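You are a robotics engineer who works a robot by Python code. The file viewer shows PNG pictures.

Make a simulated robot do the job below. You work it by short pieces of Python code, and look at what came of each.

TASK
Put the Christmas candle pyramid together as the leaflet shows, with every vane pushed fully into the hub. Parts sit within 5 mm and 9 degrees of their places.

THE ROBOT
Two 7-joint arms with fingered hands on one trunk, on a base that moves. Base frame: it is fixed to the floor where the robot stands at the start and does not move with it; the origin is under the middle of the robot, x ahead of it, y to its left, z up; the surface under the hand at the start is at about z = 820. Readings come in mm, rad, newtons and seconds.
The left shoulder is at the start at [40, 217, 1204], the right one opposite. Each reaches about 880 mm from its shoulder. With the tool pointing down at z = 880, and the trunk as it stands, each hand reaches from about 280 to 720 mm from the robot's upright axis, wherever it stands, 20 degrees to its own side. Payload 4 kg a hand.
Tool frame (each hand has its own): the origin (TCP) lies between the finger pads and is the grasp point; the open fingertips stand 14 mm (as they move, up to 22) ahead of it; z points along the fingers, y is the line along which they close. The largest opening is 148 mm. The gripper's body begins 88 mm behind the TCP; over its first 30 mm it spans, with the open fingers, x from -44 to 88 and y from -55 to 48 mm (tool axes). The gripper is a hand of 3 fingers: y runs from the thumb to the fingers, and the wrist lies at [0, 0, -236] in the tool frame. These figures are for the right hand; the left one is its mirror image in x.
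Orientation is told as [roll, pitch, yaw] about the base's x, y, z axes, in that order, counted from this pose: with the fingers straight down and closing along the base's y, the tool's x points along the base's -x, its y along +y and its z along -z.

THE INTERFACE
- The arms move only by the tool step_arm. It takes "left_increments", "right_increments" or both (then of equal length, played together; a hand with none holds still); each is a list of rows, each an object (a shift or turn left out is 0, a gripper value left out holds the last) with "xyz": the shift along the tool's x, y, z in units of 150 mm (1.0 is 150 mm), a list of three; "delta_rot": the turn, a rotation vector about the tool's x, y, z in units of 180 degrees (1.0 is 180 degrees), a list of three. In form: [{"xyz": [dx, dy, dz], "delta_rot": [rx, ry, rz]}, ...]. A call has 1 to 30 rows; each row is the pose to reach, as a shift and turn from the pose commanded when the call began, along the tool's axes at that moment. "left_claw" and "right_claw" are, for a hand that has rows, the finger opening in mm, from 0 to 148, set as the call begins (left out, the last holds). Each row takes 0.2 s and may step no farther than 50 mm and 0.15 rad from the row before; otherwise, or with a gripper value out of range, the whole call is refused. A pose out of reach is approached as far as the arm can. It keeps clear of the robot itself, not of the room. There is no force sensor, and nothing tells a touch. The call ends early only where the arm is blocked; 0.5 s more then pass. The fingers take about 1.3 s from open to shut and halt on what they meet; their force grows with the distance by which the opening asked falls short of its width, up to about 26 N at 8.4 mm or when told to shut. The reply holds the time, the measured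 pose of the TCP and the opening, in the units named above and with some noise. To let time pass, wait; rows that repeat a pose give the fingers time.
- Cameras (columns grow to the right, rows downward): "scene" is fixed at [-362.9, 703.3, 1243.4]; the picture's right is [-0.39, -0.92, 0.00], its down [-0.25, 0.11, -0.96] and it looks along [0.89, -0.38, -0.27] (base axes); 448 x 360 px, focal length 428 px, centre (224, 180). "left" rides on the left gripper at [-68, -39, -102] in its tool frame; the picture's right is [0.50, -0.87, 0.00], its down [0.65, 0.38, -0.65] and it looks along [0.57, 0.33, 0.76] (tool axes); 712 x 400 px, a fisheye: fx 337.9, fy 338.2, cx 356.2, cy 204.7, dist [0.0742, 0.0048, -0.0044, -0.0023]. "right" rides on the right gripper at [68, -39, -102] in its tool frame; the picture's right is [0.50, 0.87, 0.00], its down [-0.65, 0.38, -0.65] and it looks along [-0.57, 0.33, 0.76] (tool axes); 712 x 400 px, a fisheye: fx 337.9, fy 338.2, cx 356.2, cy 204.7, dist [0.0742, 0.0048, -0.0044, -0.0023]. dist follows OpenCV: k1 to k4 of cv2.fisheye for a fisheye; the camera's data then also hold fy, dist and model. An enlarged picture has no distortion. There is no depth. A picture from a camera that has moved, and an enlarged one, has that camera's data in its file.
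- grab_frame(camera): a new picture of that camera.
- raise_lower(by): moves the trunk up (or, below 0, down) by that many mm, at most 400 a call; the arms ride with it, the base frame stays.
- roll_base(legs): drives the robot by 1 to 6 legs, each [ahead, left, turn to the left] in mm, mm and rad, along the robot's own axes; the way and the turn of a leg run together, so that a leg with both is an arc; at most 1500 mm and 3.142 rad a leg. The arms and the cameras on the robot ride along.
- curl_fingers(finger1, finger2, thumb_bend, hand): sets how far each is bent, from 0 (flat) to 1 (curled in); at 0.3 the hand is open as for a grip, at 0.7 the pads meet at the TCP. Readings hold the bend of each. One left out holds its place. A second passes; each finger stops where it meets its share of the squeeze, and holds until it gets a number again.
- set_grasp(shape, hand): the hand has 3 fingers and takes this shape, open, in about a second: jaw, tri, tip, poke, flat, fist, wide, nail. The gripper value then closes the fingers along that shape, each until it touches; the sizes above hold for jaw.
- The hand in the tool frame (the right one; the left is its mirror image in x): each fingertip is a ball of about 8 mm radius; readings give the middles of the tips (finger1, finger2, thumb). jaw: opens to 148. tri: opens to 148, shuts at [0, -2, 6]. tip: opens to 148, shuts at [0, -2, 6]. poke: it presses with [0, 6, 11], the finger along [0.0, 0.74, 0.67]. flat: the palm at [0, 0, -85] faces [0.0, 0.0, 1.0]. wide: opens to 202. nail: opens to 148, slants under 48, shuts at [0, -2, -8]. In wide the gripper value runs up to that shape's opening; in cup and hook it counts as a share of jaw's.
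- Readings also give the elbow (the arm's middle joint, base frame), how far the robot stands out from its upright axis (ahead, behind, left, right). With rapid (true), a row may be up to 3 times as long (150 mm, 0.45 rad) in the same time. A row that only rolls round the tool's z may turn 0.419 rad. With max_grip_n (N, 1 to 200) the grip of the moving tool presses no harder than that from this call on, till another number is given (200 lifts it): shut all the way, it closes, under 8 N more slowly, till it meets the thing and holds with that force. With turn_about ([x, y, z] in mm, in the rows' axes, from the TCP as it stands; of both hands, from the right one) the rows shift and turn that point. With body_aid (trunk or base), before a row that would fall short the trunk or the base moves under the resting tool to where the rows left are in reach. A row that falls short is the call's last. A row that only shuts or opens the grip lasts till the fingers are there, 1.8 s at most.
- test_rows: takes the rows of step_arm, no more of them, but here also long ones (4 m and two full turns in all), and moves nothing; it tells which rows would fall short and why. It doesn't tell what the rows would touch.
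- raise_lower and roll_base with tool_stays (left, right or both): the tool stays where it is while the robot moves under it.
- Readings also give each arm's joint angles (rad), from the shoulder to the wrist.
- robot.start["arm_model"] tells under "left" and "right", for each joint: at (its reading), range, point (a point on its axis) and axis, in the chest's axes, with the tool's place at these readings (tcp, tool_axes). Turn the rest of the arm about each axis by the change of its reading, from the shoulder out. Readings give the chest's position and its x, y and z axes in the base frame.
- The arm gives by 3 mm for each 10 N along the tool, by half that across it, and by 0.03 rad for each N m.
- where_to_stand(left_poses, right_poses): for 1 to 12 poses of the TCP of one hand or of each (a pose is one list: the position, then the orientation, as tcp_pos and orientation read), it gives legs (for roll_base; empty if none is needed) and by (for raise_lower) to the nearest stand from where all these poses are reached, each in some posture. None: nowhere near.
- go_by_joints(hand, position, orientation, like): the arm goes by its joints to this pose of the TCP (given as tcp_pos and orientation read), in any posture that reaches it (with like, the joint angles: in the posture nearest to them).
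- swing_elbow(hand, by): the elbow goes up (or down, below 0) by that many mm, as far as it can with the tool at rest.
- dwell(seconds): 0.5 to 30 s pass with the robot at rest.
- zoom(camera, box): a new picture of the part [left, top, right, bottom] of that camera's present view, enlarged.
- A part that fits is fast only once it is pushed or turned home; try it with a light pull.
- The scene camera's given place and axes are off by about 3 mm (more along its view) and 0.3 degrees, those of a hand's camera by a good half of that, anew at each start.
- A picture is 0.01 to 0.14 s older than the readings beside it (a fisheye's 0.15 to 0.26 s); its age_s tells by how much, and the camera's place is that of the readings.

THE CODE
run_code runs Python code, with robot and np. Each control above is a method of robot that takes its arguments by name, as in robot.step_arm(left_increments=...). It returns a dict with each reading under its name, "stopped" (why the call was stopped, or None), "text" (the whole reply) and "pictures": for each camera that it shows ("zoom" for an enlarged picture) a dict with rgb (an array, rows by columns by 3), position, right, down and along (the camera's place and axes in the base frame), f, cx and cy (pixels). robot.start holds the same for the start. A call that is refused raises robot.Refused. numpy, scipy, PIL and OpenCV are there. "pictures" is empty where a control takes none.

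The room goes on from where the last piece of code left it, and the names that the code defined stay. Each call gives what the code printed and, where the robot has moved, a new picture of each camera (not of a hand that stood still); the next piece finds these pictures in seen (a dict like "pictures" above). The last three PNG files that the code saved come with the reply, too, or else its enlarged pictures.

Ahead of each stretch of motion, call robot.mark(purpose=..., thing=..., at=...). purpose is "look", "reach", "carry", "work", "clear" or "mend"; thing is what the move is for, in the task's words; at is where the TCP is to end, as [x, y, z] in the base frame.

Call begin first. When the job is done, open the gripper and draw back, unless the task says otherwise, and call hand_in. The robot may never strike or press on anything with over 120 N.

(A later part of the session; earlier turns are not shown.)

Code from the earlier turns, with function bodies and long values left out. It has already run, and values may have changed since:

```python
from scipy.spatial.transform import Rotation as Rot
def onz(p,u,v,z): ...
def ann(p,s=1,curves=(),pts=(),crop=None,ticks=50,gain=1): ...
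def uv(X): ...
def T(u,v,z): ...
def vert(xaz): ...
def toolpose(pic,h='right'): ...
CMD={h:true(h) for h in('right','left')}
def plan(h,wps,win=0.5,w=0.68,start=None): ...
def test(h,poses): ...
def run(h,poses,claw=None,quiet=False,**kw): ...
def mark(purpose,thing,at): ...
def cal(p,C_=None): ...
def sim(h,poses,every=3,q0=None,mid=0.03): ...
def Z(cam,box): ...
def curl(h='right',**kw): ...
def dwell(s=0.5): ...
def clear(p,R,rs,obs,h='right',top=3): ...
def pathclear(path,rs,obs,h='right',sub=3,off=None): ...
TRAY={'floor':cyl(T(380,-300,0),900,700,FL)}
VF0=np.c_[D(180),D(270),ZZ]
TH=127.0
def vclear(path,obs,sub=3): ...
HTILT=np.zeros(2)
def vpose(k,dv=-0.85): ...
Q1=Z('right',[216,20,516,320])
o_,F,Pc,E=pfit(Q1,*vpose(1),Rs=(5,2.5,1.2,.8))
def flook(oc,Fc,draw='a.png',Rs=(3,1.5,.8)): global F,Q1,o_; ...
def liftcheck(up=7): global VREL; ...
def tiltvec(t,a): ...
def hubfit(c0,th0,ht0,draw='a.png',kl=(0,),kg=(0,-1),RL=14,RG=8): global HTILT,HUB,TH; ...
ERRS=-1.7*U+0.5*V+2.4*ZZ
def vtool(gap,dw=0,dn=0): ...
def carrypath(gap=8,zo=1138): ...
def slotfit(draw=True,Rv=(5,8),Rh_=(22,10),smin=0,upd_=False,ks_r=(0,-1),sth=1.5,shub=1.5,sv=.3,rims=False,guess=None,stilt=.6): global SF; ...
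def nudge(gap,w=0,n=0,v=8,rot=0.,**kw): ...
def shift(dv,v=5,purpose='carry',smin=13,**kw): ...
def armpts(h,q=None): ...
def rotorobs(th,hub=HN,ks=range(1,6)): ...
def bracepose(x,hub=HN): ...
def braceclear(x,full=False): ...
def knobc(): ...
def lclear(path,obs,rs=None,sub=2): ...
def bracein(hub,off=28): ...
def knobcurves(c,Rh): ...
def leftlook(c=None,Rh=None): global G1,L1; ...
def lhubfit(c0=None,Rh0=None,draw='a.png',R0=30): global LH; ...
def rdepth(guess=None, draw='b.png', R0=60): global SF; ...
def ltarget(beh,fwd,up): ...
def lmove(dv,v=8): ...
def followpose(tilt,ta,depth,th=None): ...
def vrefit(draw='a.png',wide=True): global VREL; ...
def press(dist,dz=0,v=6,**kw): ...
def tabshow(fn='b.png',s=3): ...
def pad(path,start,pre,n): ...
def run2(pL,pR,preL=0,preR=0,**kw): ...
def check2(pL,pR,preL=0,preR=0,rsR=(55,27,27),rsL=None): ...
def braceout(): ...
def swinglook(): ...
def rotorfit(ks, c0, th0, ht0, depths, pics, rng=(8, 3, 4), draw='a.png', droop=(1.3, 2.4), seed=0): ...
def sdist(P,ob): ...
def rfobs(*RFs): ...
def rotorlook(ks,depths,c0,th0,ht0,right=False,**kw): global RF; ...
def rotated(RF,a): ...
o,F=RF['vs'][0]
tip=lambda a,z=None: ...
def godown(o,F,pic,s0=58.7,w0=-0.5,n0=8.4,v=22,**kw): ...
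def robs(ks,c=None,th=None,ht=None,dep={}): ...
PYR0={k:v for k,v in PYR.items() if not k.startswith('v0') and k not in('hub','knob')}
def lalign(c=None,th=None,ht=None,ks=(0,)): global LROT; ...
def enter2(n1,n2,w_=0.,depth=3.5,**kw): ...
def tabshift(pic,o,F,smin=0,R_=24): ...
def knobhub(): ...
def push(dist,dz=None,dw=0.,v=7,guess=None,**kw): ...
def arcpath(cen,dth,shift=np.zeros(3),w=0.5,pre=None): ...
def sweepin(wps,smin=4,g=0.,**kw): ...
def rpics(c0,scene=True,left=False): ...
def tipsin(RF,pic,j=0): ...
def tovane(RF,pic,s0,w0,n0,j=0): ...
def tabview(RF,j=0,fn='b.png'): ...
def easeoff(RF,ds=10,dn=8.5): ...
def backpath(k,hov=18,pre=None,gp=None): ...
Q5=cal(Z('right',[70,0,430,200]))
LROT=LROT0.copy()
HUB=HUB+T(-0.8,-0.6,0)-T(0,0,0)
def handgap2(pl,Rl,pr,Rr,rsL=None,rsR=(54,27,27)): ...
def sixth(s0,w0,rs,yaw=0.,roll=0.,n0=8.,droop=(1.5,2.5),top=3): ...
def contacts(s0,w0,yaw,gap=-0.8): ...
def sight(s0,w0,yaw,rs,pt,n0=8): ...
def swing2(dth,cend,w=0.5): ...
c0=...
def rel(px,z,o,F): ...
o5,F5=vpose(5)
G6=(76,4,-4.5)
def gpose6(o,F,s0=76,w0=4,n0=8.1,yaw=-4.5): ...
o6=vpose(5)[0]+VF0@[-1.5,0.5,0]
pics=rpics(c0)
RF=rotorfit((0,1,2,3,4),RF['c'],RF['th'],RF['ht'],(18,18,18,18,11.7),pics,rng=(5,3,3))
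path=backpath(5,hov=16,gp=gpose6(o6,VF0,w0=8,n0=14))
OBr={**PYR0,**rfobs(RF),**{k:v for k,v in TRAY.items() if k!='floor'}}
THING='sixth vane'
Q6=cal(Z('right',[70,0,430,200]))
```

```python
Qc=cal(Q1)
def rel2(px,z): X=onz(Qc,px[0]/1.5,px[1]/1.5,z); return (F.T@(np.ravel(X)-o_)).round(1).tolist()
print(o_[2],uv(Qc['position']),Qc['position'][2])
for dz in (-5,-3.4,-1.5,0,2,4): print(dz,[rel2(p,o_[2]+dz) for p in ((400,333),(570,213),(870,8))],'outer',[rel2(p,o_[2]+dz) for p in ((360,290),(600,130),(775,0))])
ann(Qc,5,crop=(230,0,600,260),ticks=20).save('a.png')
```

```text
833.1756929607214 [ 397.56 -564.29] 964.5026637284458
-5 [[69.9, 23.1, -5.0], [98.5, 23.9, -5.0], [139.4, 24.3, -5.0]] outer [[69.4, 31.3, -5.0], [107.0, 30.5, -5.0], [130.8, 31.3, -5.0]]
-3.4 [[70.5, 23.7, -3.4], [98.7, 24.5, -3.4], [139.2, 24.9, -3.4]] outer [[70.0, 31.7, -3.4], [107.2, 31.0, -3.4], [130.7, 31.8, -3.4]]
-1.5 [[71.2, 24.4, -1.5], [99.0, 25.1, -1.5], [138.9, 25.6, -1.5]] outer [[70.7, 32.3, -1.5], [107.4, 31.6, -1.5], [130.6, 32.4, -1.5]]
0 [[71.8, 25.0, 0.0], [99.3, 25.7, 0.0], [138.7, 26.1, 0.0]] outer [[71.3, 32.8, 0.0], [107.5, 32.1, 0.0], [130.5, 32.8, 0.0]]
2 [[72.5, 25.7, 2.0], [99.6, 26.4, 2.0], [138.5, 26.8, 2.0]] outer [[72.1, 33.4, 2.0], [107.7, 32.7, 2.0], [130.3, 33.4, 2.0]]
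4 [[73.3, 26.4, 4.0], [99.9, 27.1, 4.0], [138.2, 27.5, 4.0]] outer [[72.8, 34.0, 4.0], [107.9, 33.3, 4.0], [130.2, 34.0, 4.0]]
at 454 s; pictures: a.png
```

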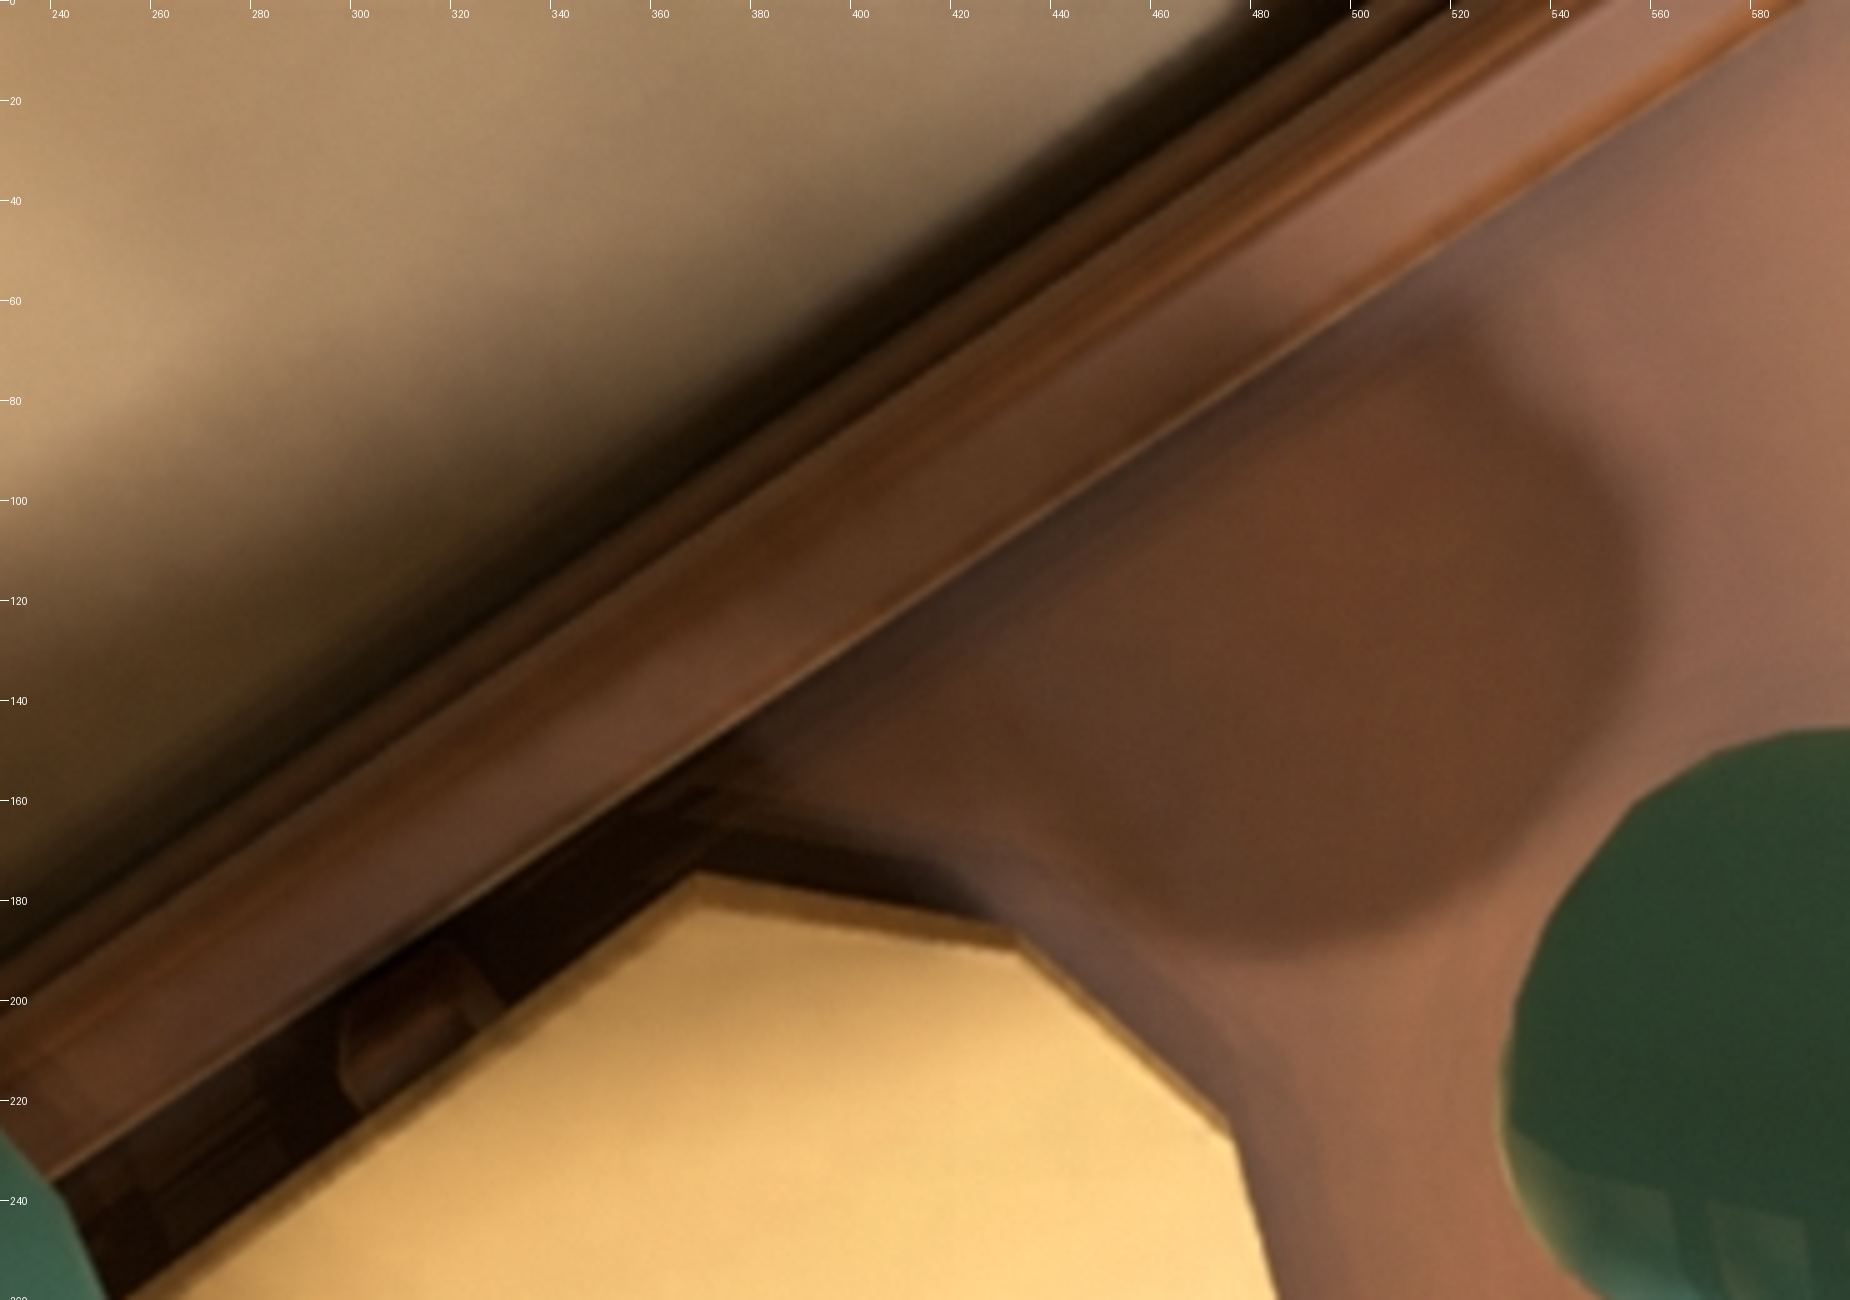

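```python
def cmdfor(pg,Rg,pic):
    pt,Rt=toolpose(pic); p,R=CMD['right']; return p+pg-pt,Rg@Rt.T@R
W=[(76,6.6,14.6,22),(76,4,14.2,12),(76,-0.3,14.1,14),(76,-4.3,12.8,14),(76,-6.8,10.6,14),(76,-10.3,8.3,14),(76,-13.3,8.1,14)]
wps=[(*cmdfor(*gpose6(o_,F,s,w,n),Q1),v) for s,w,n,v in W]; path=plan('right',wps,win=0.2); print(len(path))
mark('work','slide the sixth vane off the tray rim',path[-1][0]); run('right',path,max_grip_n=5)
flook(o_+F[:,1]*-17.5,F,Rs=(8,4,1.5,.8))
```

```text
13
t=457.3 right uv=[ 442.08 -479.86] z=841.6 err=[-1.95 -0.57 -0.18] rot=[ 0.22  0.06 -0.01] w=44.9 bend=[0.51, 0.52, 0.61] q=[1.974, 1.653, -2.363, 1.239, -1.862, 1.398, 1.093] elbow=[ 181. -550.],1179.5 chest=1203.4 stopped=None
planar n 146 med 0.029 x [ 1.29 -1.06 -0.27 -4.29]
tool in vane [75.97  6.06  8.2 ] tips [array([119.9,   6.4,   2. ]), array([ 55.7, -29.7,   2.4]), array([63.5, 27.2,  2.3])] gaps [7.1, 3.4, 0.4] r [44.  41.1 24.6]
at 457 s; pictures: scene, right, a.png
```

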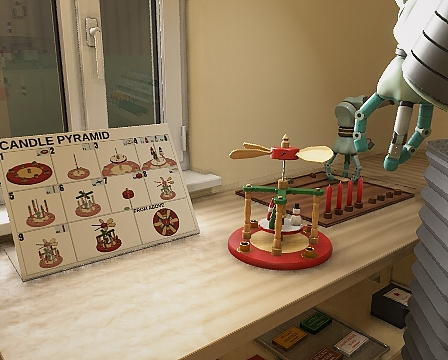

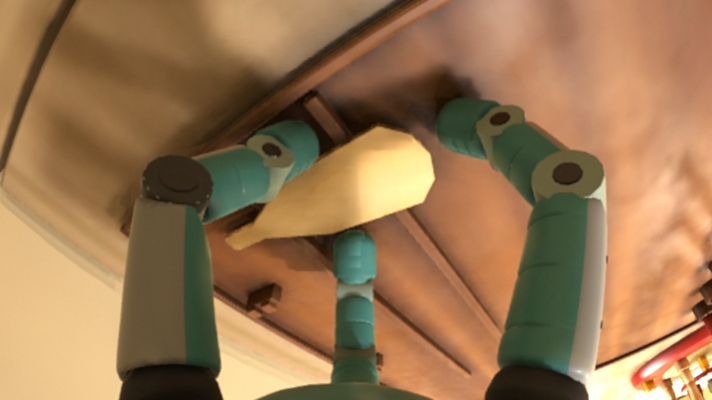

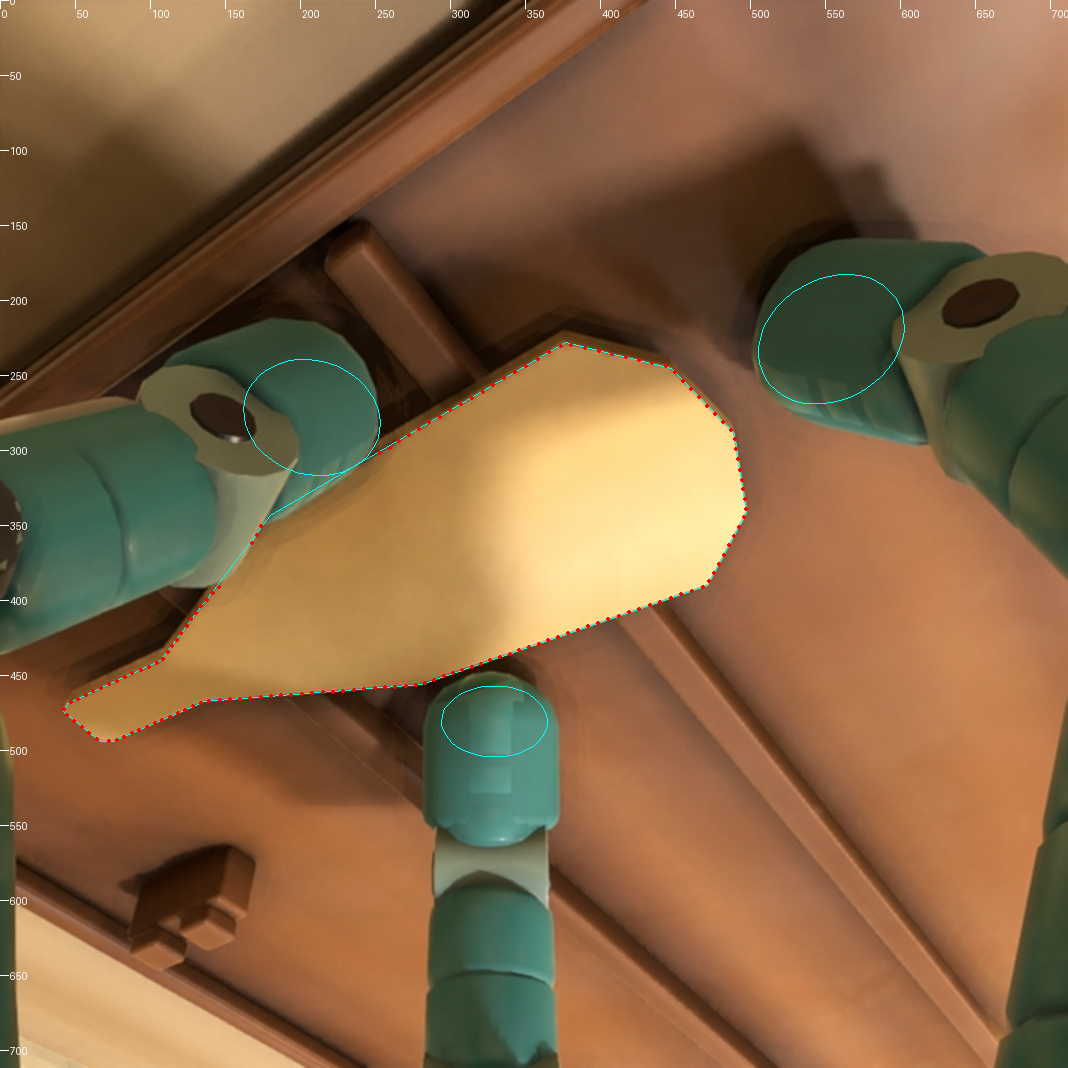

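```python
mark('reach',THING,CMD['right'][0])
curl('right',finger1=.558,finger2=.557,thumb_bend=.62); dwell(0.9)
flook(o_,F)
```

```text
[0.55, 0.55, 0.61] [[30.9, 17.8, 5.7], [-30.8, 18.2, 5.8], [-0.7, -22.7, 6.3]] None
459.5 [0.55, 0.55, 0.62] [[32.0, 16.7, 5.0], [-30.1, 17.4, 5.9], [-0.7, -22.7, 6.3]]
planar n 122 med 0.039 x [ 0.09  0.22 -0.27 -5.26]
tool in vane [76.04  6.79  8.7 ] tips [array([112.1,   9. ,   3.6]), array([ 59.3, -23.7,   3. ]), array([63.7, 25.8,  2.3])] gaps [0.1, -2.9, -1.1] r [36.1 34.8 22.7]
at 460 s; pictures: scene, right, a.png
```

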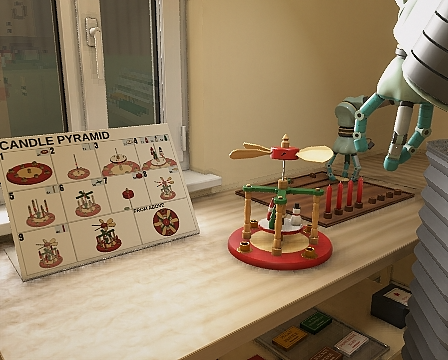

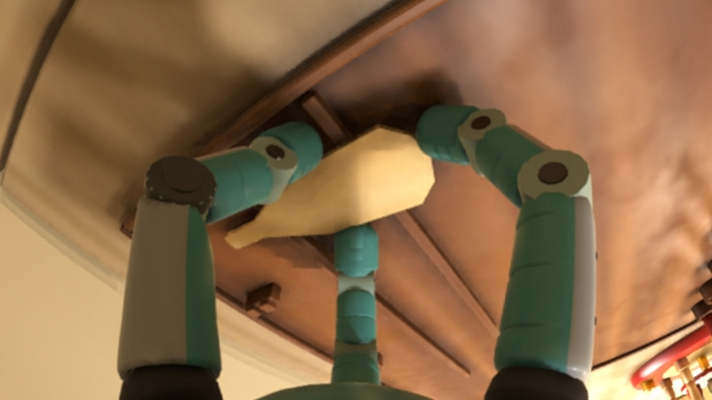

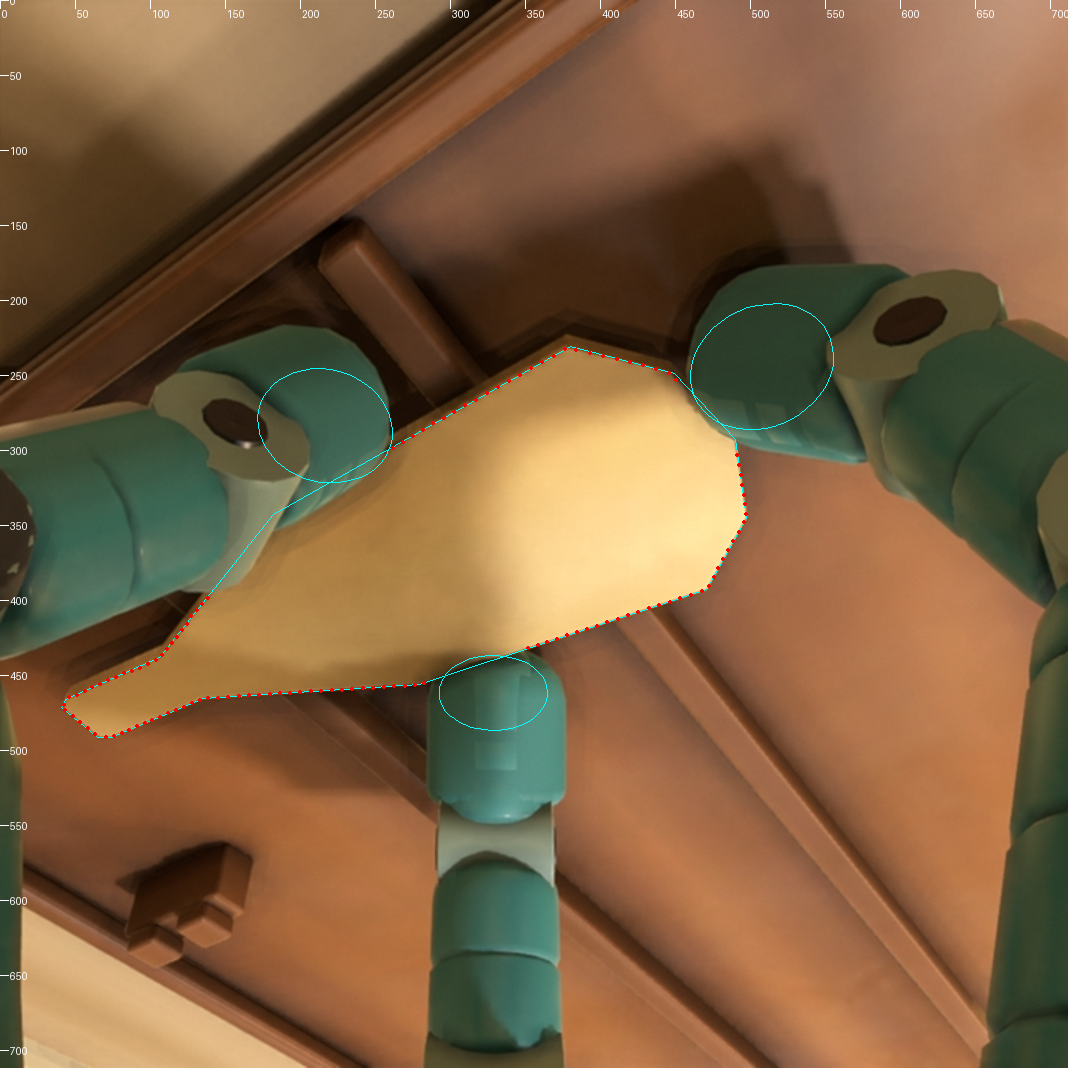

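```python
pt,Rt=toolpose(Q1); VREL=(Rt.T@(o_-pt),Rt.T@F)
liftcheck()
```

```text
t=460.9 right uv=[ 441.86 -480.38] z=849.5 err=[-2.03 -1.13  0.74] rot=[ 0.2   0.06 -0.06] w=36.1 bend=[0.55, 0.55, 0.62] q=[1.957, 1.658, -2.332, 1.246, -1.878, 1.415, 1.091] elbow=[ 186. -551.],1186.3 chest=1207.0 stopped=None
vanefit n 122 med|r| 0.038 out 2 d [ 0.02  0.07 -0.06] rot [ 0.02 -0.9   0.41]
tool in vane [76.2   6.58  8.42] vane rot vs nominal [ 0.34 -0.99 -0.73] tips [array([111.9,   8.3,   3. ]), array([ 59.1, -23.8,   3. ]), array([63.9, 25.7,  2.2])]
tool in vane [76.2   6.58  8.42] tips [array([111.9,   8.3,   3. ]), array([ 59.1, -23.8,   3. ]), array([63.9, 25.7,  2.2])] gaps [-0.3, -2.8, -1.2] r [35.8 34.8 22.7]
vane z 839.7 841.4
at 461 s; pictures: scene, right, a.png
```

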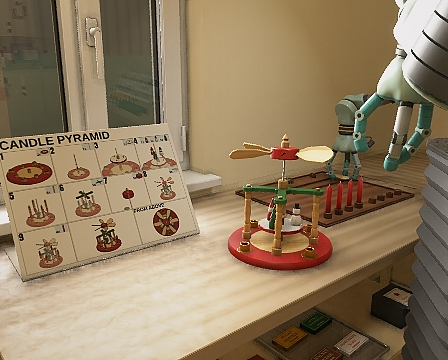

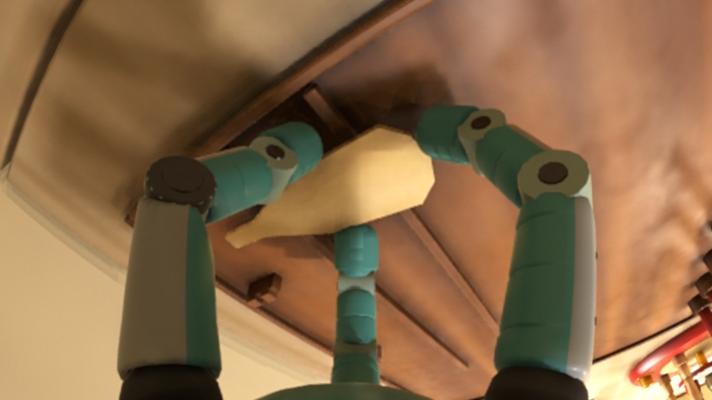

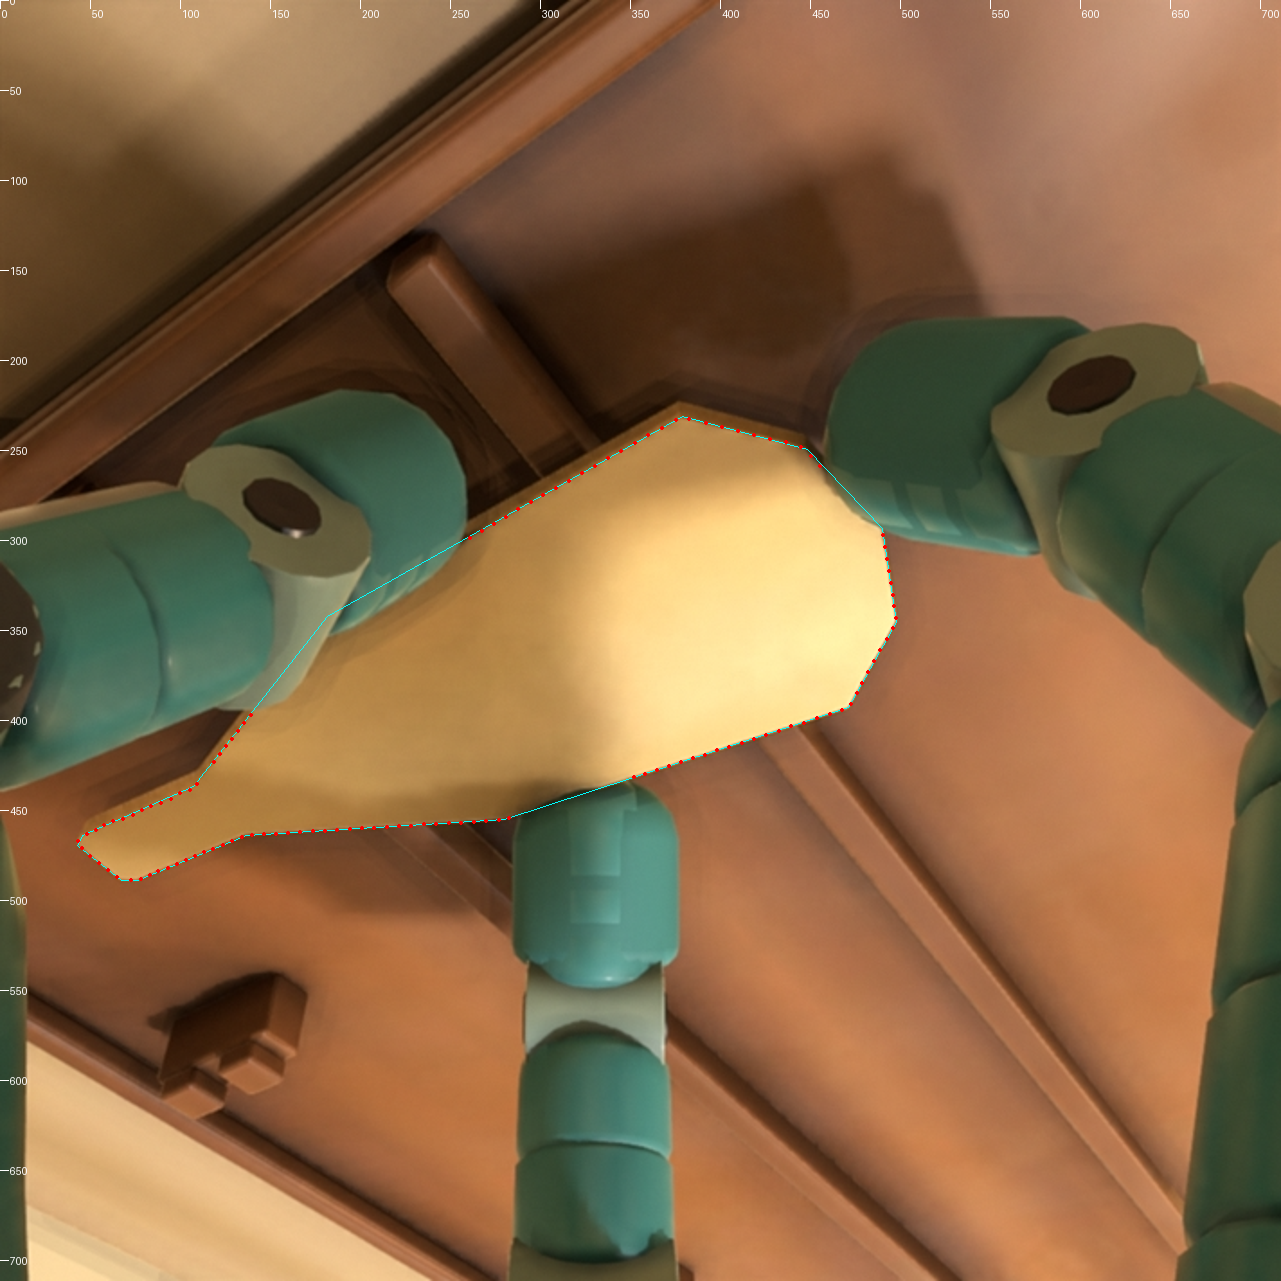

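```python
LROT0=LROT.copy()
hubfit(T(186.5,87.5,1044.5),128.8,tiltvec(5.9,310),RL=14,RG=6,kg=(0,)); lalign(); hubfit(HUB,TH,HTILT,RL=3,RG=2,kg=(0,)); LROT=LROT0.copy()
path=carrypath(gap=6.5,zo=1146)
OB={**PYR0,**robs((1,2,3,4,5),dep={5:11.7}),**{k:v for k,v in TRAY.items() if k!='floor'}}
r=test('right',path); c1=pathclear(path,[36,35,23],OB); c2=vclear(path,OB); print(c1); print(c2)
for g in (0,-6,-12,-18): pe,Re=vtool(g); print(g,clear(pe+ERRS,Re,[36,35,23],OB,'right'))
sim('right',path+[(pe,Re)],every=4)
```

```text
[(122, 0.37), (36, 0.28), (169, 0.3), (36, 0.11)] hub [185.2  87.4] 1044.4 th 129.3 tilt (6.36, 303.0)
lrot [0.29 0.12 0.07] x [-0.05 -0.01  0.01] n 135 med 0.33
[(122, 0.43), (36, 0.26), (167, 0.27), (36, 0.15)] hub [185.2  87.4] 1044.4 th 129.3 tilt (6.32, 303.0)
29 rows: every row is in reach
right fingertips at the last pose, as now bent (base frame): [[331.0, 288.0, 1067.0], [386.0, 280.0, 1044.0], [360.0, 247.0, 1072.0]]
[(20.2, 'V5', 'f2m', 28), (37.2, 'knob', 'f2t', 20), (56.3, 'hub', 'f2t', 21), (57.3, 'V3', 'f1t', 15), (58.4, 'V1', 'tht', 28)]
[(2.1, 'hub', 28), (21.4, 'shaft', 28), (24.1, 'V5', 28), (24.4, 'V1', 28)]
0 [(15.8, 'V5', 'f2m'), (51.1, 'hub', 'f2d'), (54.9, 'V1', 'tht')]
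-6 [(11.3, 'V5', 'f2m'), (45.5, 'hub', 'f2d'), (50.3, 'V1', 'tht')]
-12 [(7.1, 'V5', 'f2m'), (39.9, 'hub', 'f2d'), (45.9, 'V1', 'tht')]
-18 [(3.1, 'V5', 'f2m'), (34.4, 'hub', 'f2d'), (41.7, 'V1', 'tht')]
0 [ 444. -480.] 853.0 [ 1.91  1.63 -2.31  1.22 -1.85  1.4   1.09] e 0.0 elb [ 191. -546.] 1188.0 wr [ 444. -480.] 1088.0
4 [ 431. -428.] 920.0 [ 1.87  1.66 -2.01  1.44 -2.11  1.73  1.22] e 0.0 elb [ 185. -552.] 1194.0 wr [ 432. -427.] 1155.0
8 [ 393. -280.] 995.0 [ 1.88  1.46 -1.85  1.7  -2.18  1.99  1.7 ] e 0.0 elb [ 230. -498.] 1221.0 wr [ 399. -275.] 1230.0
12 [ 353. -132.] 1068.0 [ 1.92  1.11 -1.75  1.67 -2.11  2.14  2.09] e 0.0 elb [ 275. -386.] 1267.0 wr [ 365. -124.] 1304.0
16 [264.   0.] 1122.0 [ 1.92  0.73 -1.66  1.54 -2.    2.27  2.51] e 0.0 elb [ 276. -254.] 1305.0 wr [294.  20.] 1355.0
20 [164. 119.] 1139.0 [ 1.88  0.34 -1.61  1.24 -1.9   2.32  2.75] e 0.0 elb [ 229. -121.] 1315.0 wr [221. 154.] 1365.0
24 [113. 176.] 1094.0 [ 1.78  0.07 -1.73  0.82 -1.79  2.43  2.57] e 0.0 elb [175. -37.] 1279.0 wr [215. 239.] 1297.0
28 [115. 174.] 1065.0 [ 1.73  0.05 -1.8   0.75 -1.75  2.44  2.49] e 0.0 elb [172. -29.] 1259.0 wr [229. 244.] 1259.0
29 [130. 155.] 1062.0 [ 1.73  0.13 -1.79  0.84 -1.74  2.41  2.52] e 0.0 elb [191. -49.] 1260.0 wr [244. 226.] 1256.0
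at 461 s; pictures: scene, a.png
```

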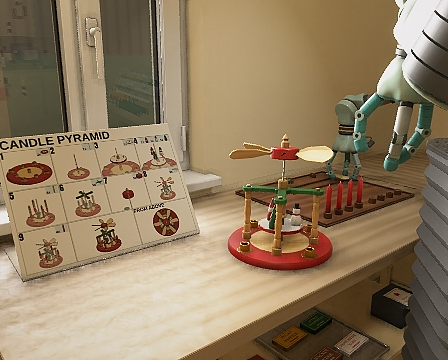

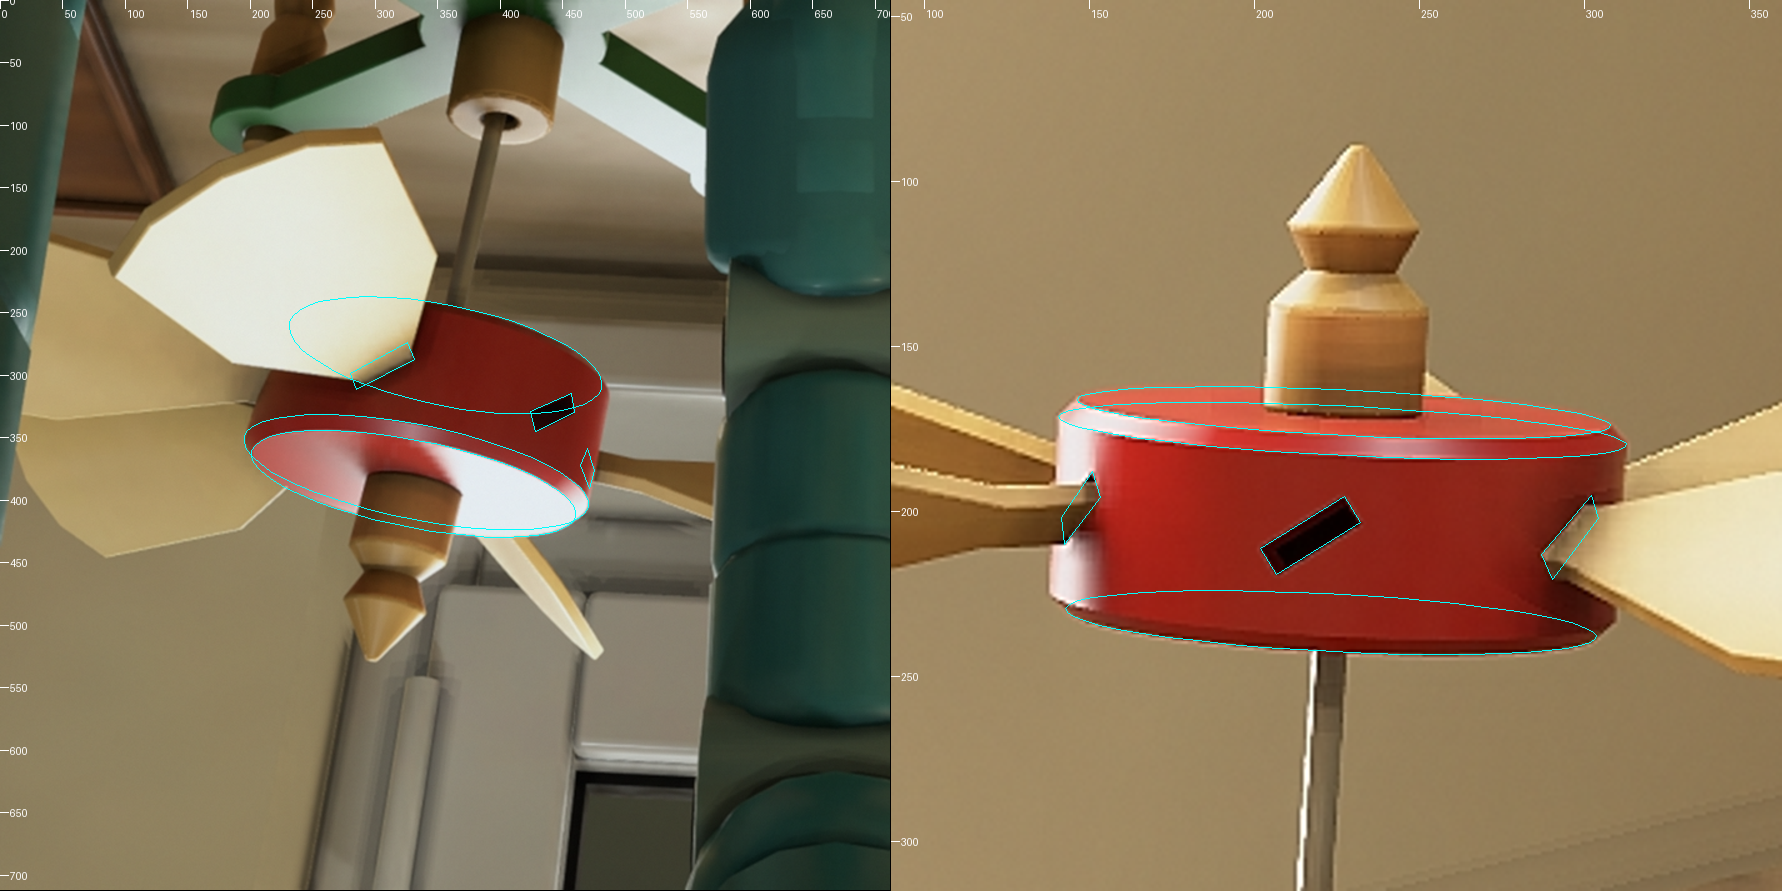

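```python
mark('carry',THING,path[-1][0]); run('right',path)
vrefit(wide=False,draw='b.png'); d,rv=slotfit(Rv=(6,16),shub=2.5,Rh_=(26,20),ks_r=(0,))
```

```text
t=467.8 right uv=[113.27 173.07] z=1067.5 err=[-1.44 -1.09  2.35] rot=[ 0.22  0.01 -0.21] w=36.1 bend=[0.55, 0.55, 0.62] q=[1.73, 0.098, -1.733, 0.853, -1.752, 2.403, 2.583] elbow=[183. -42.],1264.8 chest=1207.3 stopped=None
vane moved [-0.45  0.06 -0.42 -0.16 -0.76  0.08] n 76 med 0.35
tool in vane [76.78  6.41  8.11] tips [array([112.4,   8.1,   2.2]), array([ 59.6, -23.9,   2.8]), array([64.4, 25.6,  2.1])] gaps [0.1, -2.7, -1.4] r [35.8 34.8 22.7]
vane az 128.8 pitch 7.1 slant 34.1 z at mouth 1050.0
n/med [(66, 0.2), (71, 0.69), (40, 0.29), (3, 1.9), (55, 0.24), (97, 0.29), (36, 0.26), (26, 0.23)]
x [ 1.04 -1.1  -0.25 -0.17  0.11  0.12 -0.05  0.06  0.09 -0.04  0.24 -0.18 -0.04  0.02 -0.13]
TAB gap 6.85 w 0.53 n -0.38 rot(roll,pitch,yaw) [-0.32 -0.45 -0.13] hub uv [185.96  86.05] z 1044.14 th 129.12 tilt (6.49, 303.0)
at 468 s; pictures: scene, right, b.png, a.png
```

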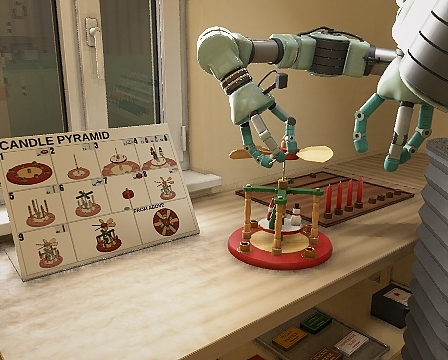

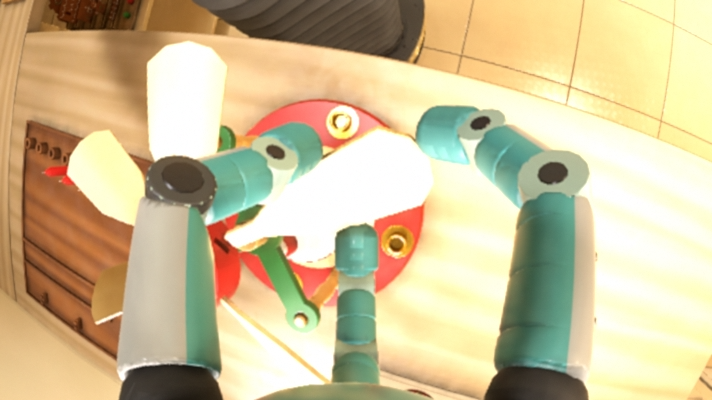

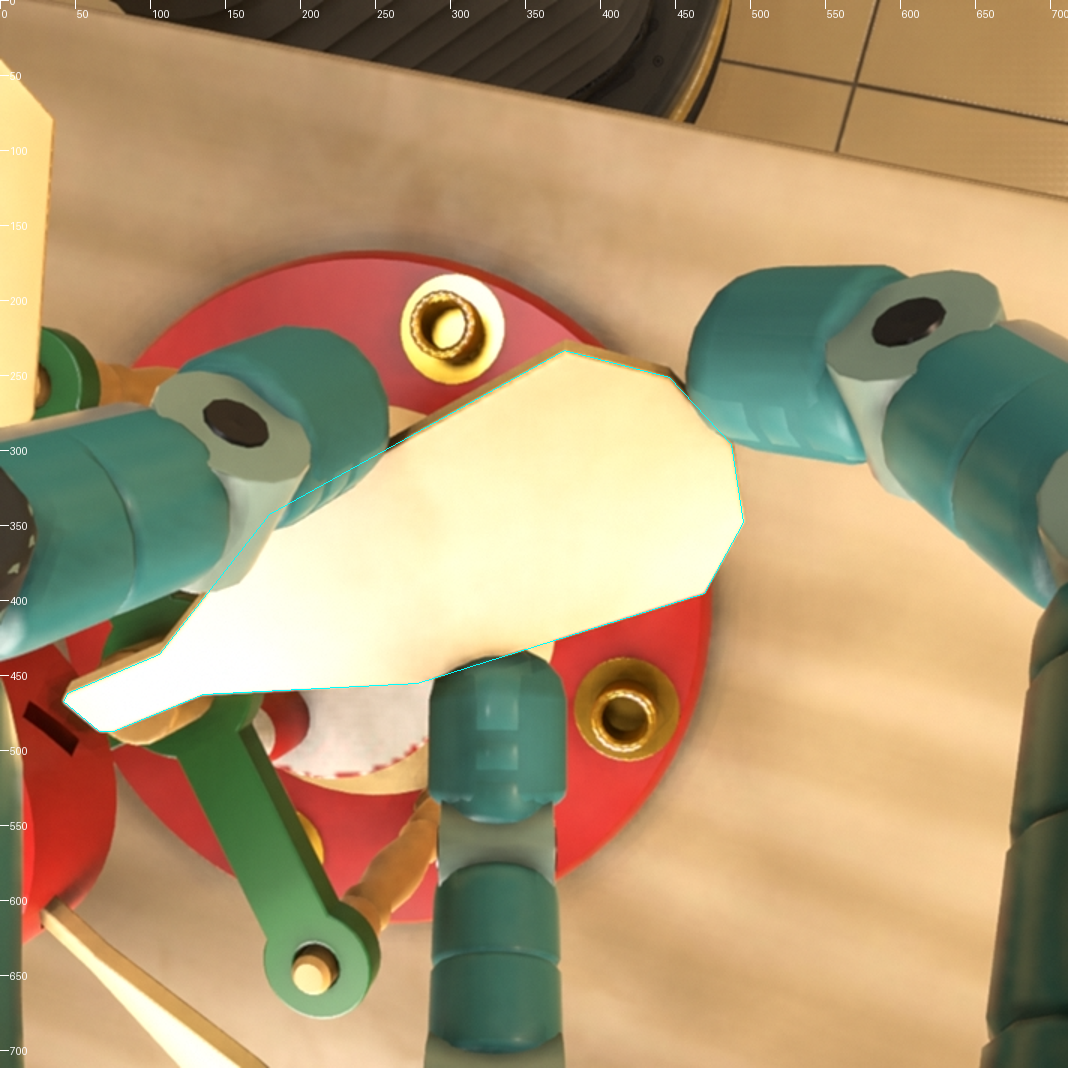

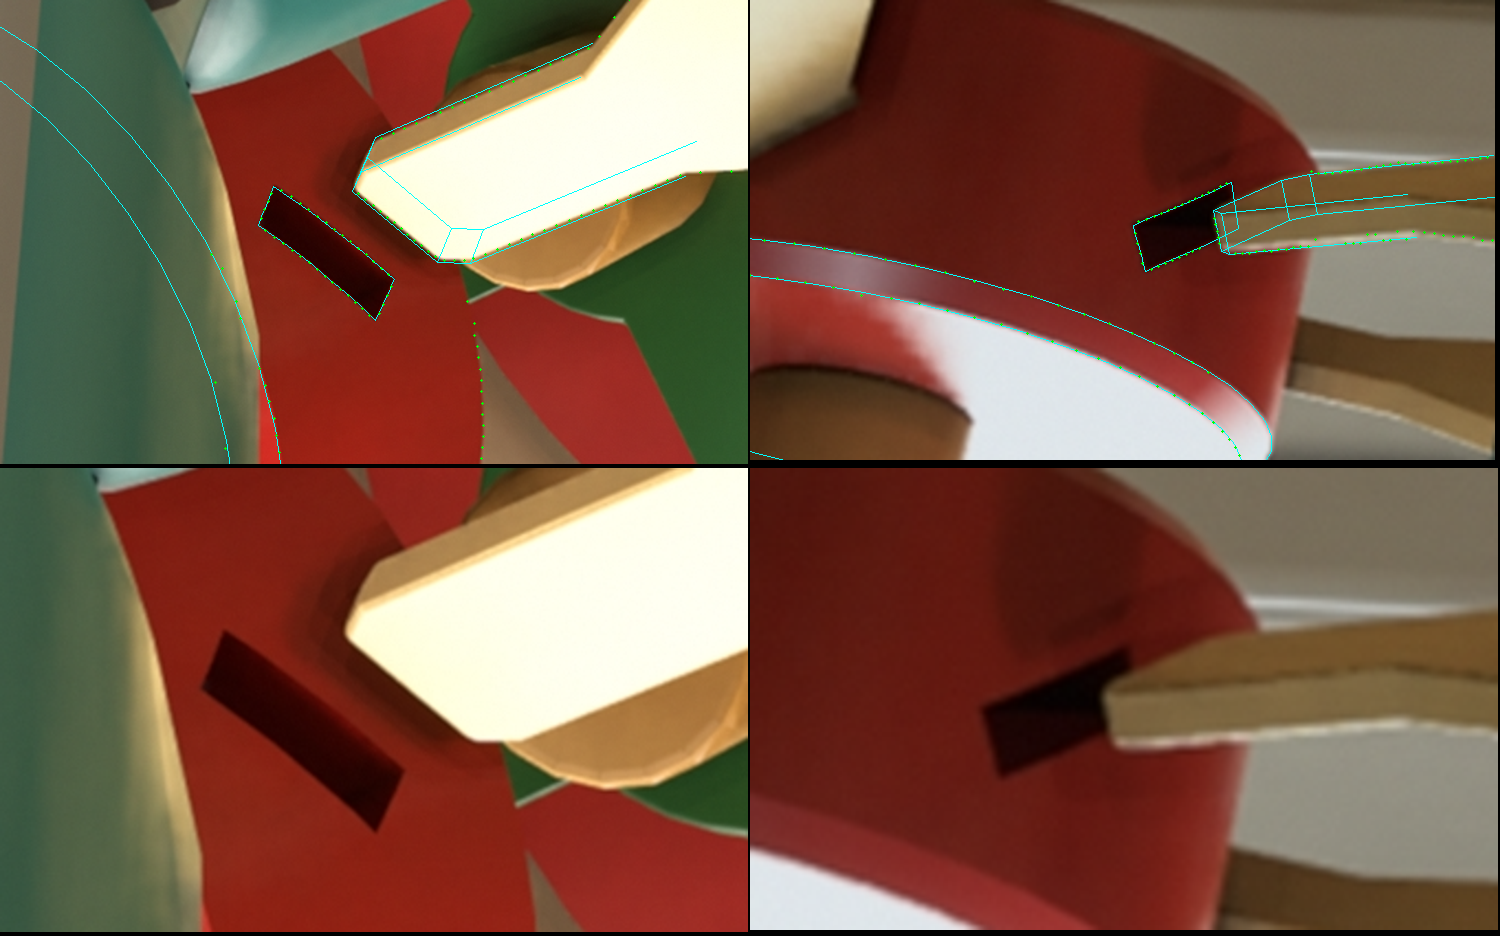

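```python
nudge(1.9,-0.1,-0.1,v=10,Rv=(6,10),ks_r=(0,))
```

```text
t=468.8 right uv=[116.82 168.9 ] z=1066.1 err=[-1.32 -1.87  1.66] rot=[ 0.26  0.06 -0.15] w=36.1 bend=[0.55, 0.55, 0.62] q=[1.728, 0.113, -1.731, 0.871, -1.752, 2.398, 2.588] elbow=[187. -42.],1261.8 chest=1207.3 stopped=None
n/med [(69, 0.21), (79, 0.35), (39, 0.25), (5, 2.42), (80, 0.22), (92, 0.28), (25, 0.11), (11, 0.35)]
x [ 0.67 -0.82 -0.   -0.04  0.   -0.07  0.04 -0.01 -0.02  0.01  0.04 -0.02 -0.03 -0.04 -0.13]
TAB gap 2.28 w 0.29 n -1.47 rot(roll,pitch,yaw) [-0.21 -0.52 -0.01] hub uv [186.41  85.08] z 1044.14 th 129.08 tilt (6.44, 303.0)
asked [-4.95 -0.63  0.28] got [-4.57 -0.24 -1.08]
at 469 s; pictures: scene, right, a.png
```

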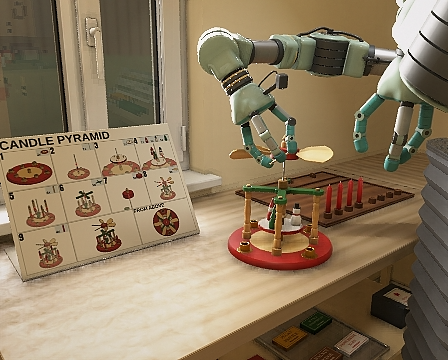

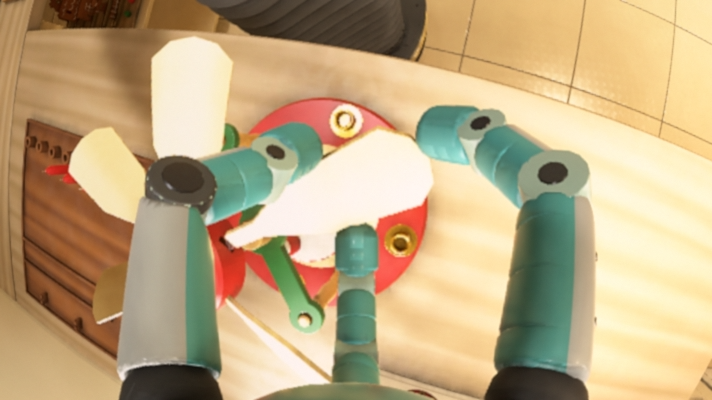

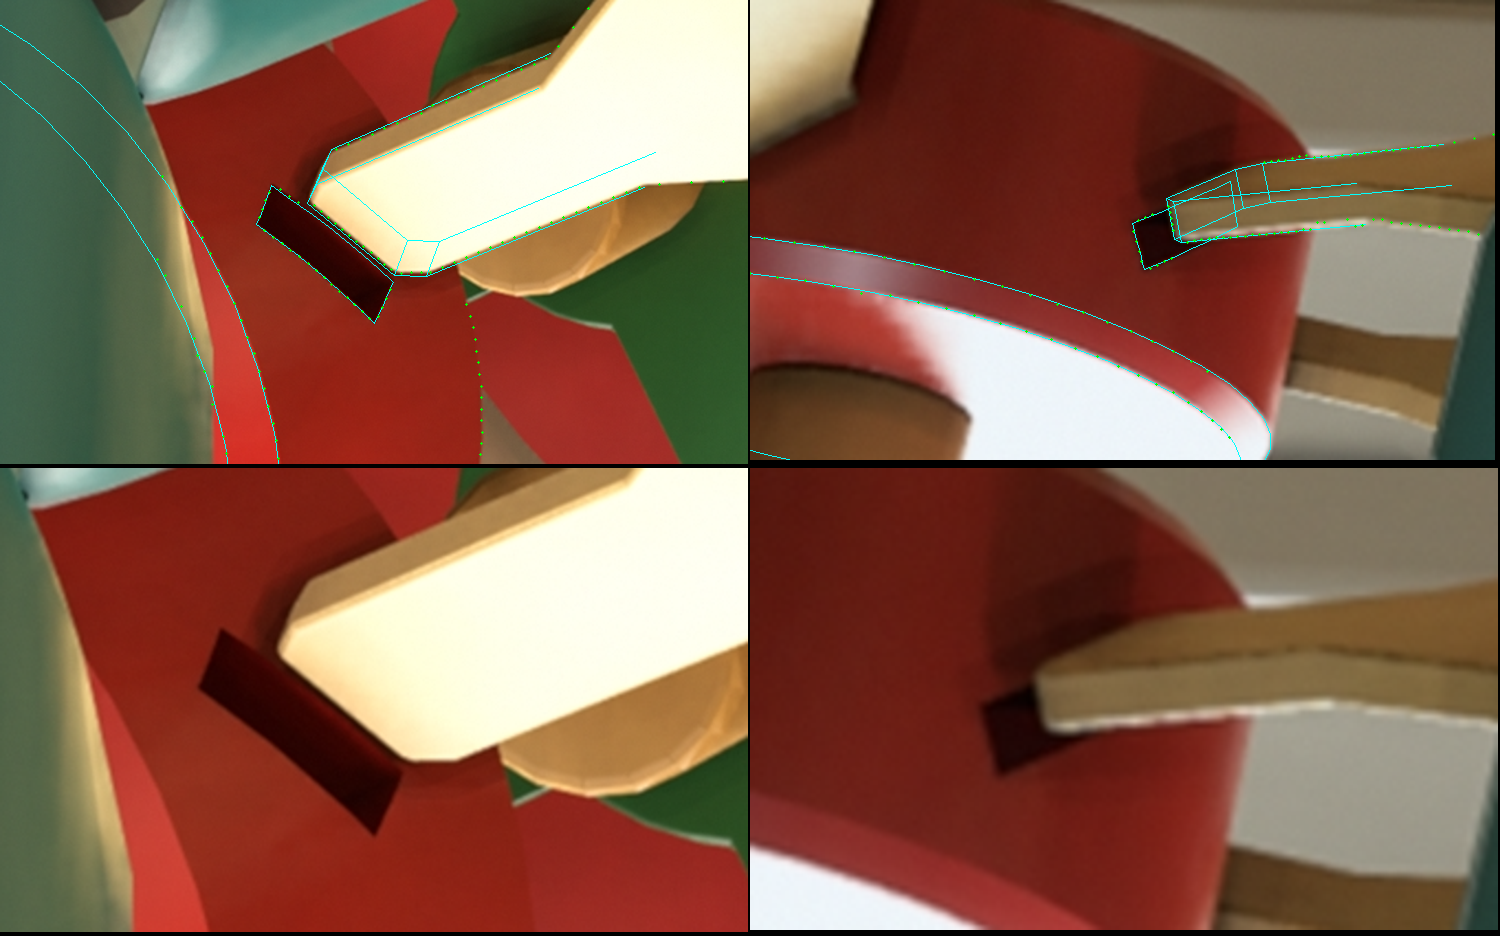

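```python
sweepin([(-1.0,0.0,-0.75,4.5),(-3.8,-0.1,0.35,2.2)],g=1.,ks_r=(0,))
```

```text
t=471.6 right uv=[121.05 164.62] z=1067.2 err=[-1.94 -2.38  2.09] rot=[ 0.33  0.08 -0.17] w=36.1 bend=[0.55, 0.55, 0.62] q=[1.731, 0.129, -1.737, 0.881, -1.752, 2.402, 2.58] elbow=[191. -50.],1260.4 chest=1207.3 stopped=None
n/med [(51, 0.26), (67, 0.43), (39, 0.38), (4, 2.76), (85, 0.15), (95, 0.27), (1, 0.06), (0, 0)]
x [-1.04  1.43 -0.85  0.21  0.13  0.3   0.06 -0.01 -0.11 -0.02 -0.36 -0.04 -0.    0.16  0.15]
TAB gap -4.27 w -0.15 n 0.13 rot(roll,pitch,yaw) [-0.4  -0.84 -0.34] hub uv [186.38  85.95] z 1043.18 th 129.28 tilt (6.75, 304.0)
got [-6.56 -0.45  1.6 ] hub [ 0.6 -1.  -0.6]
at 472 s; pictures: scene, right, a.png
```

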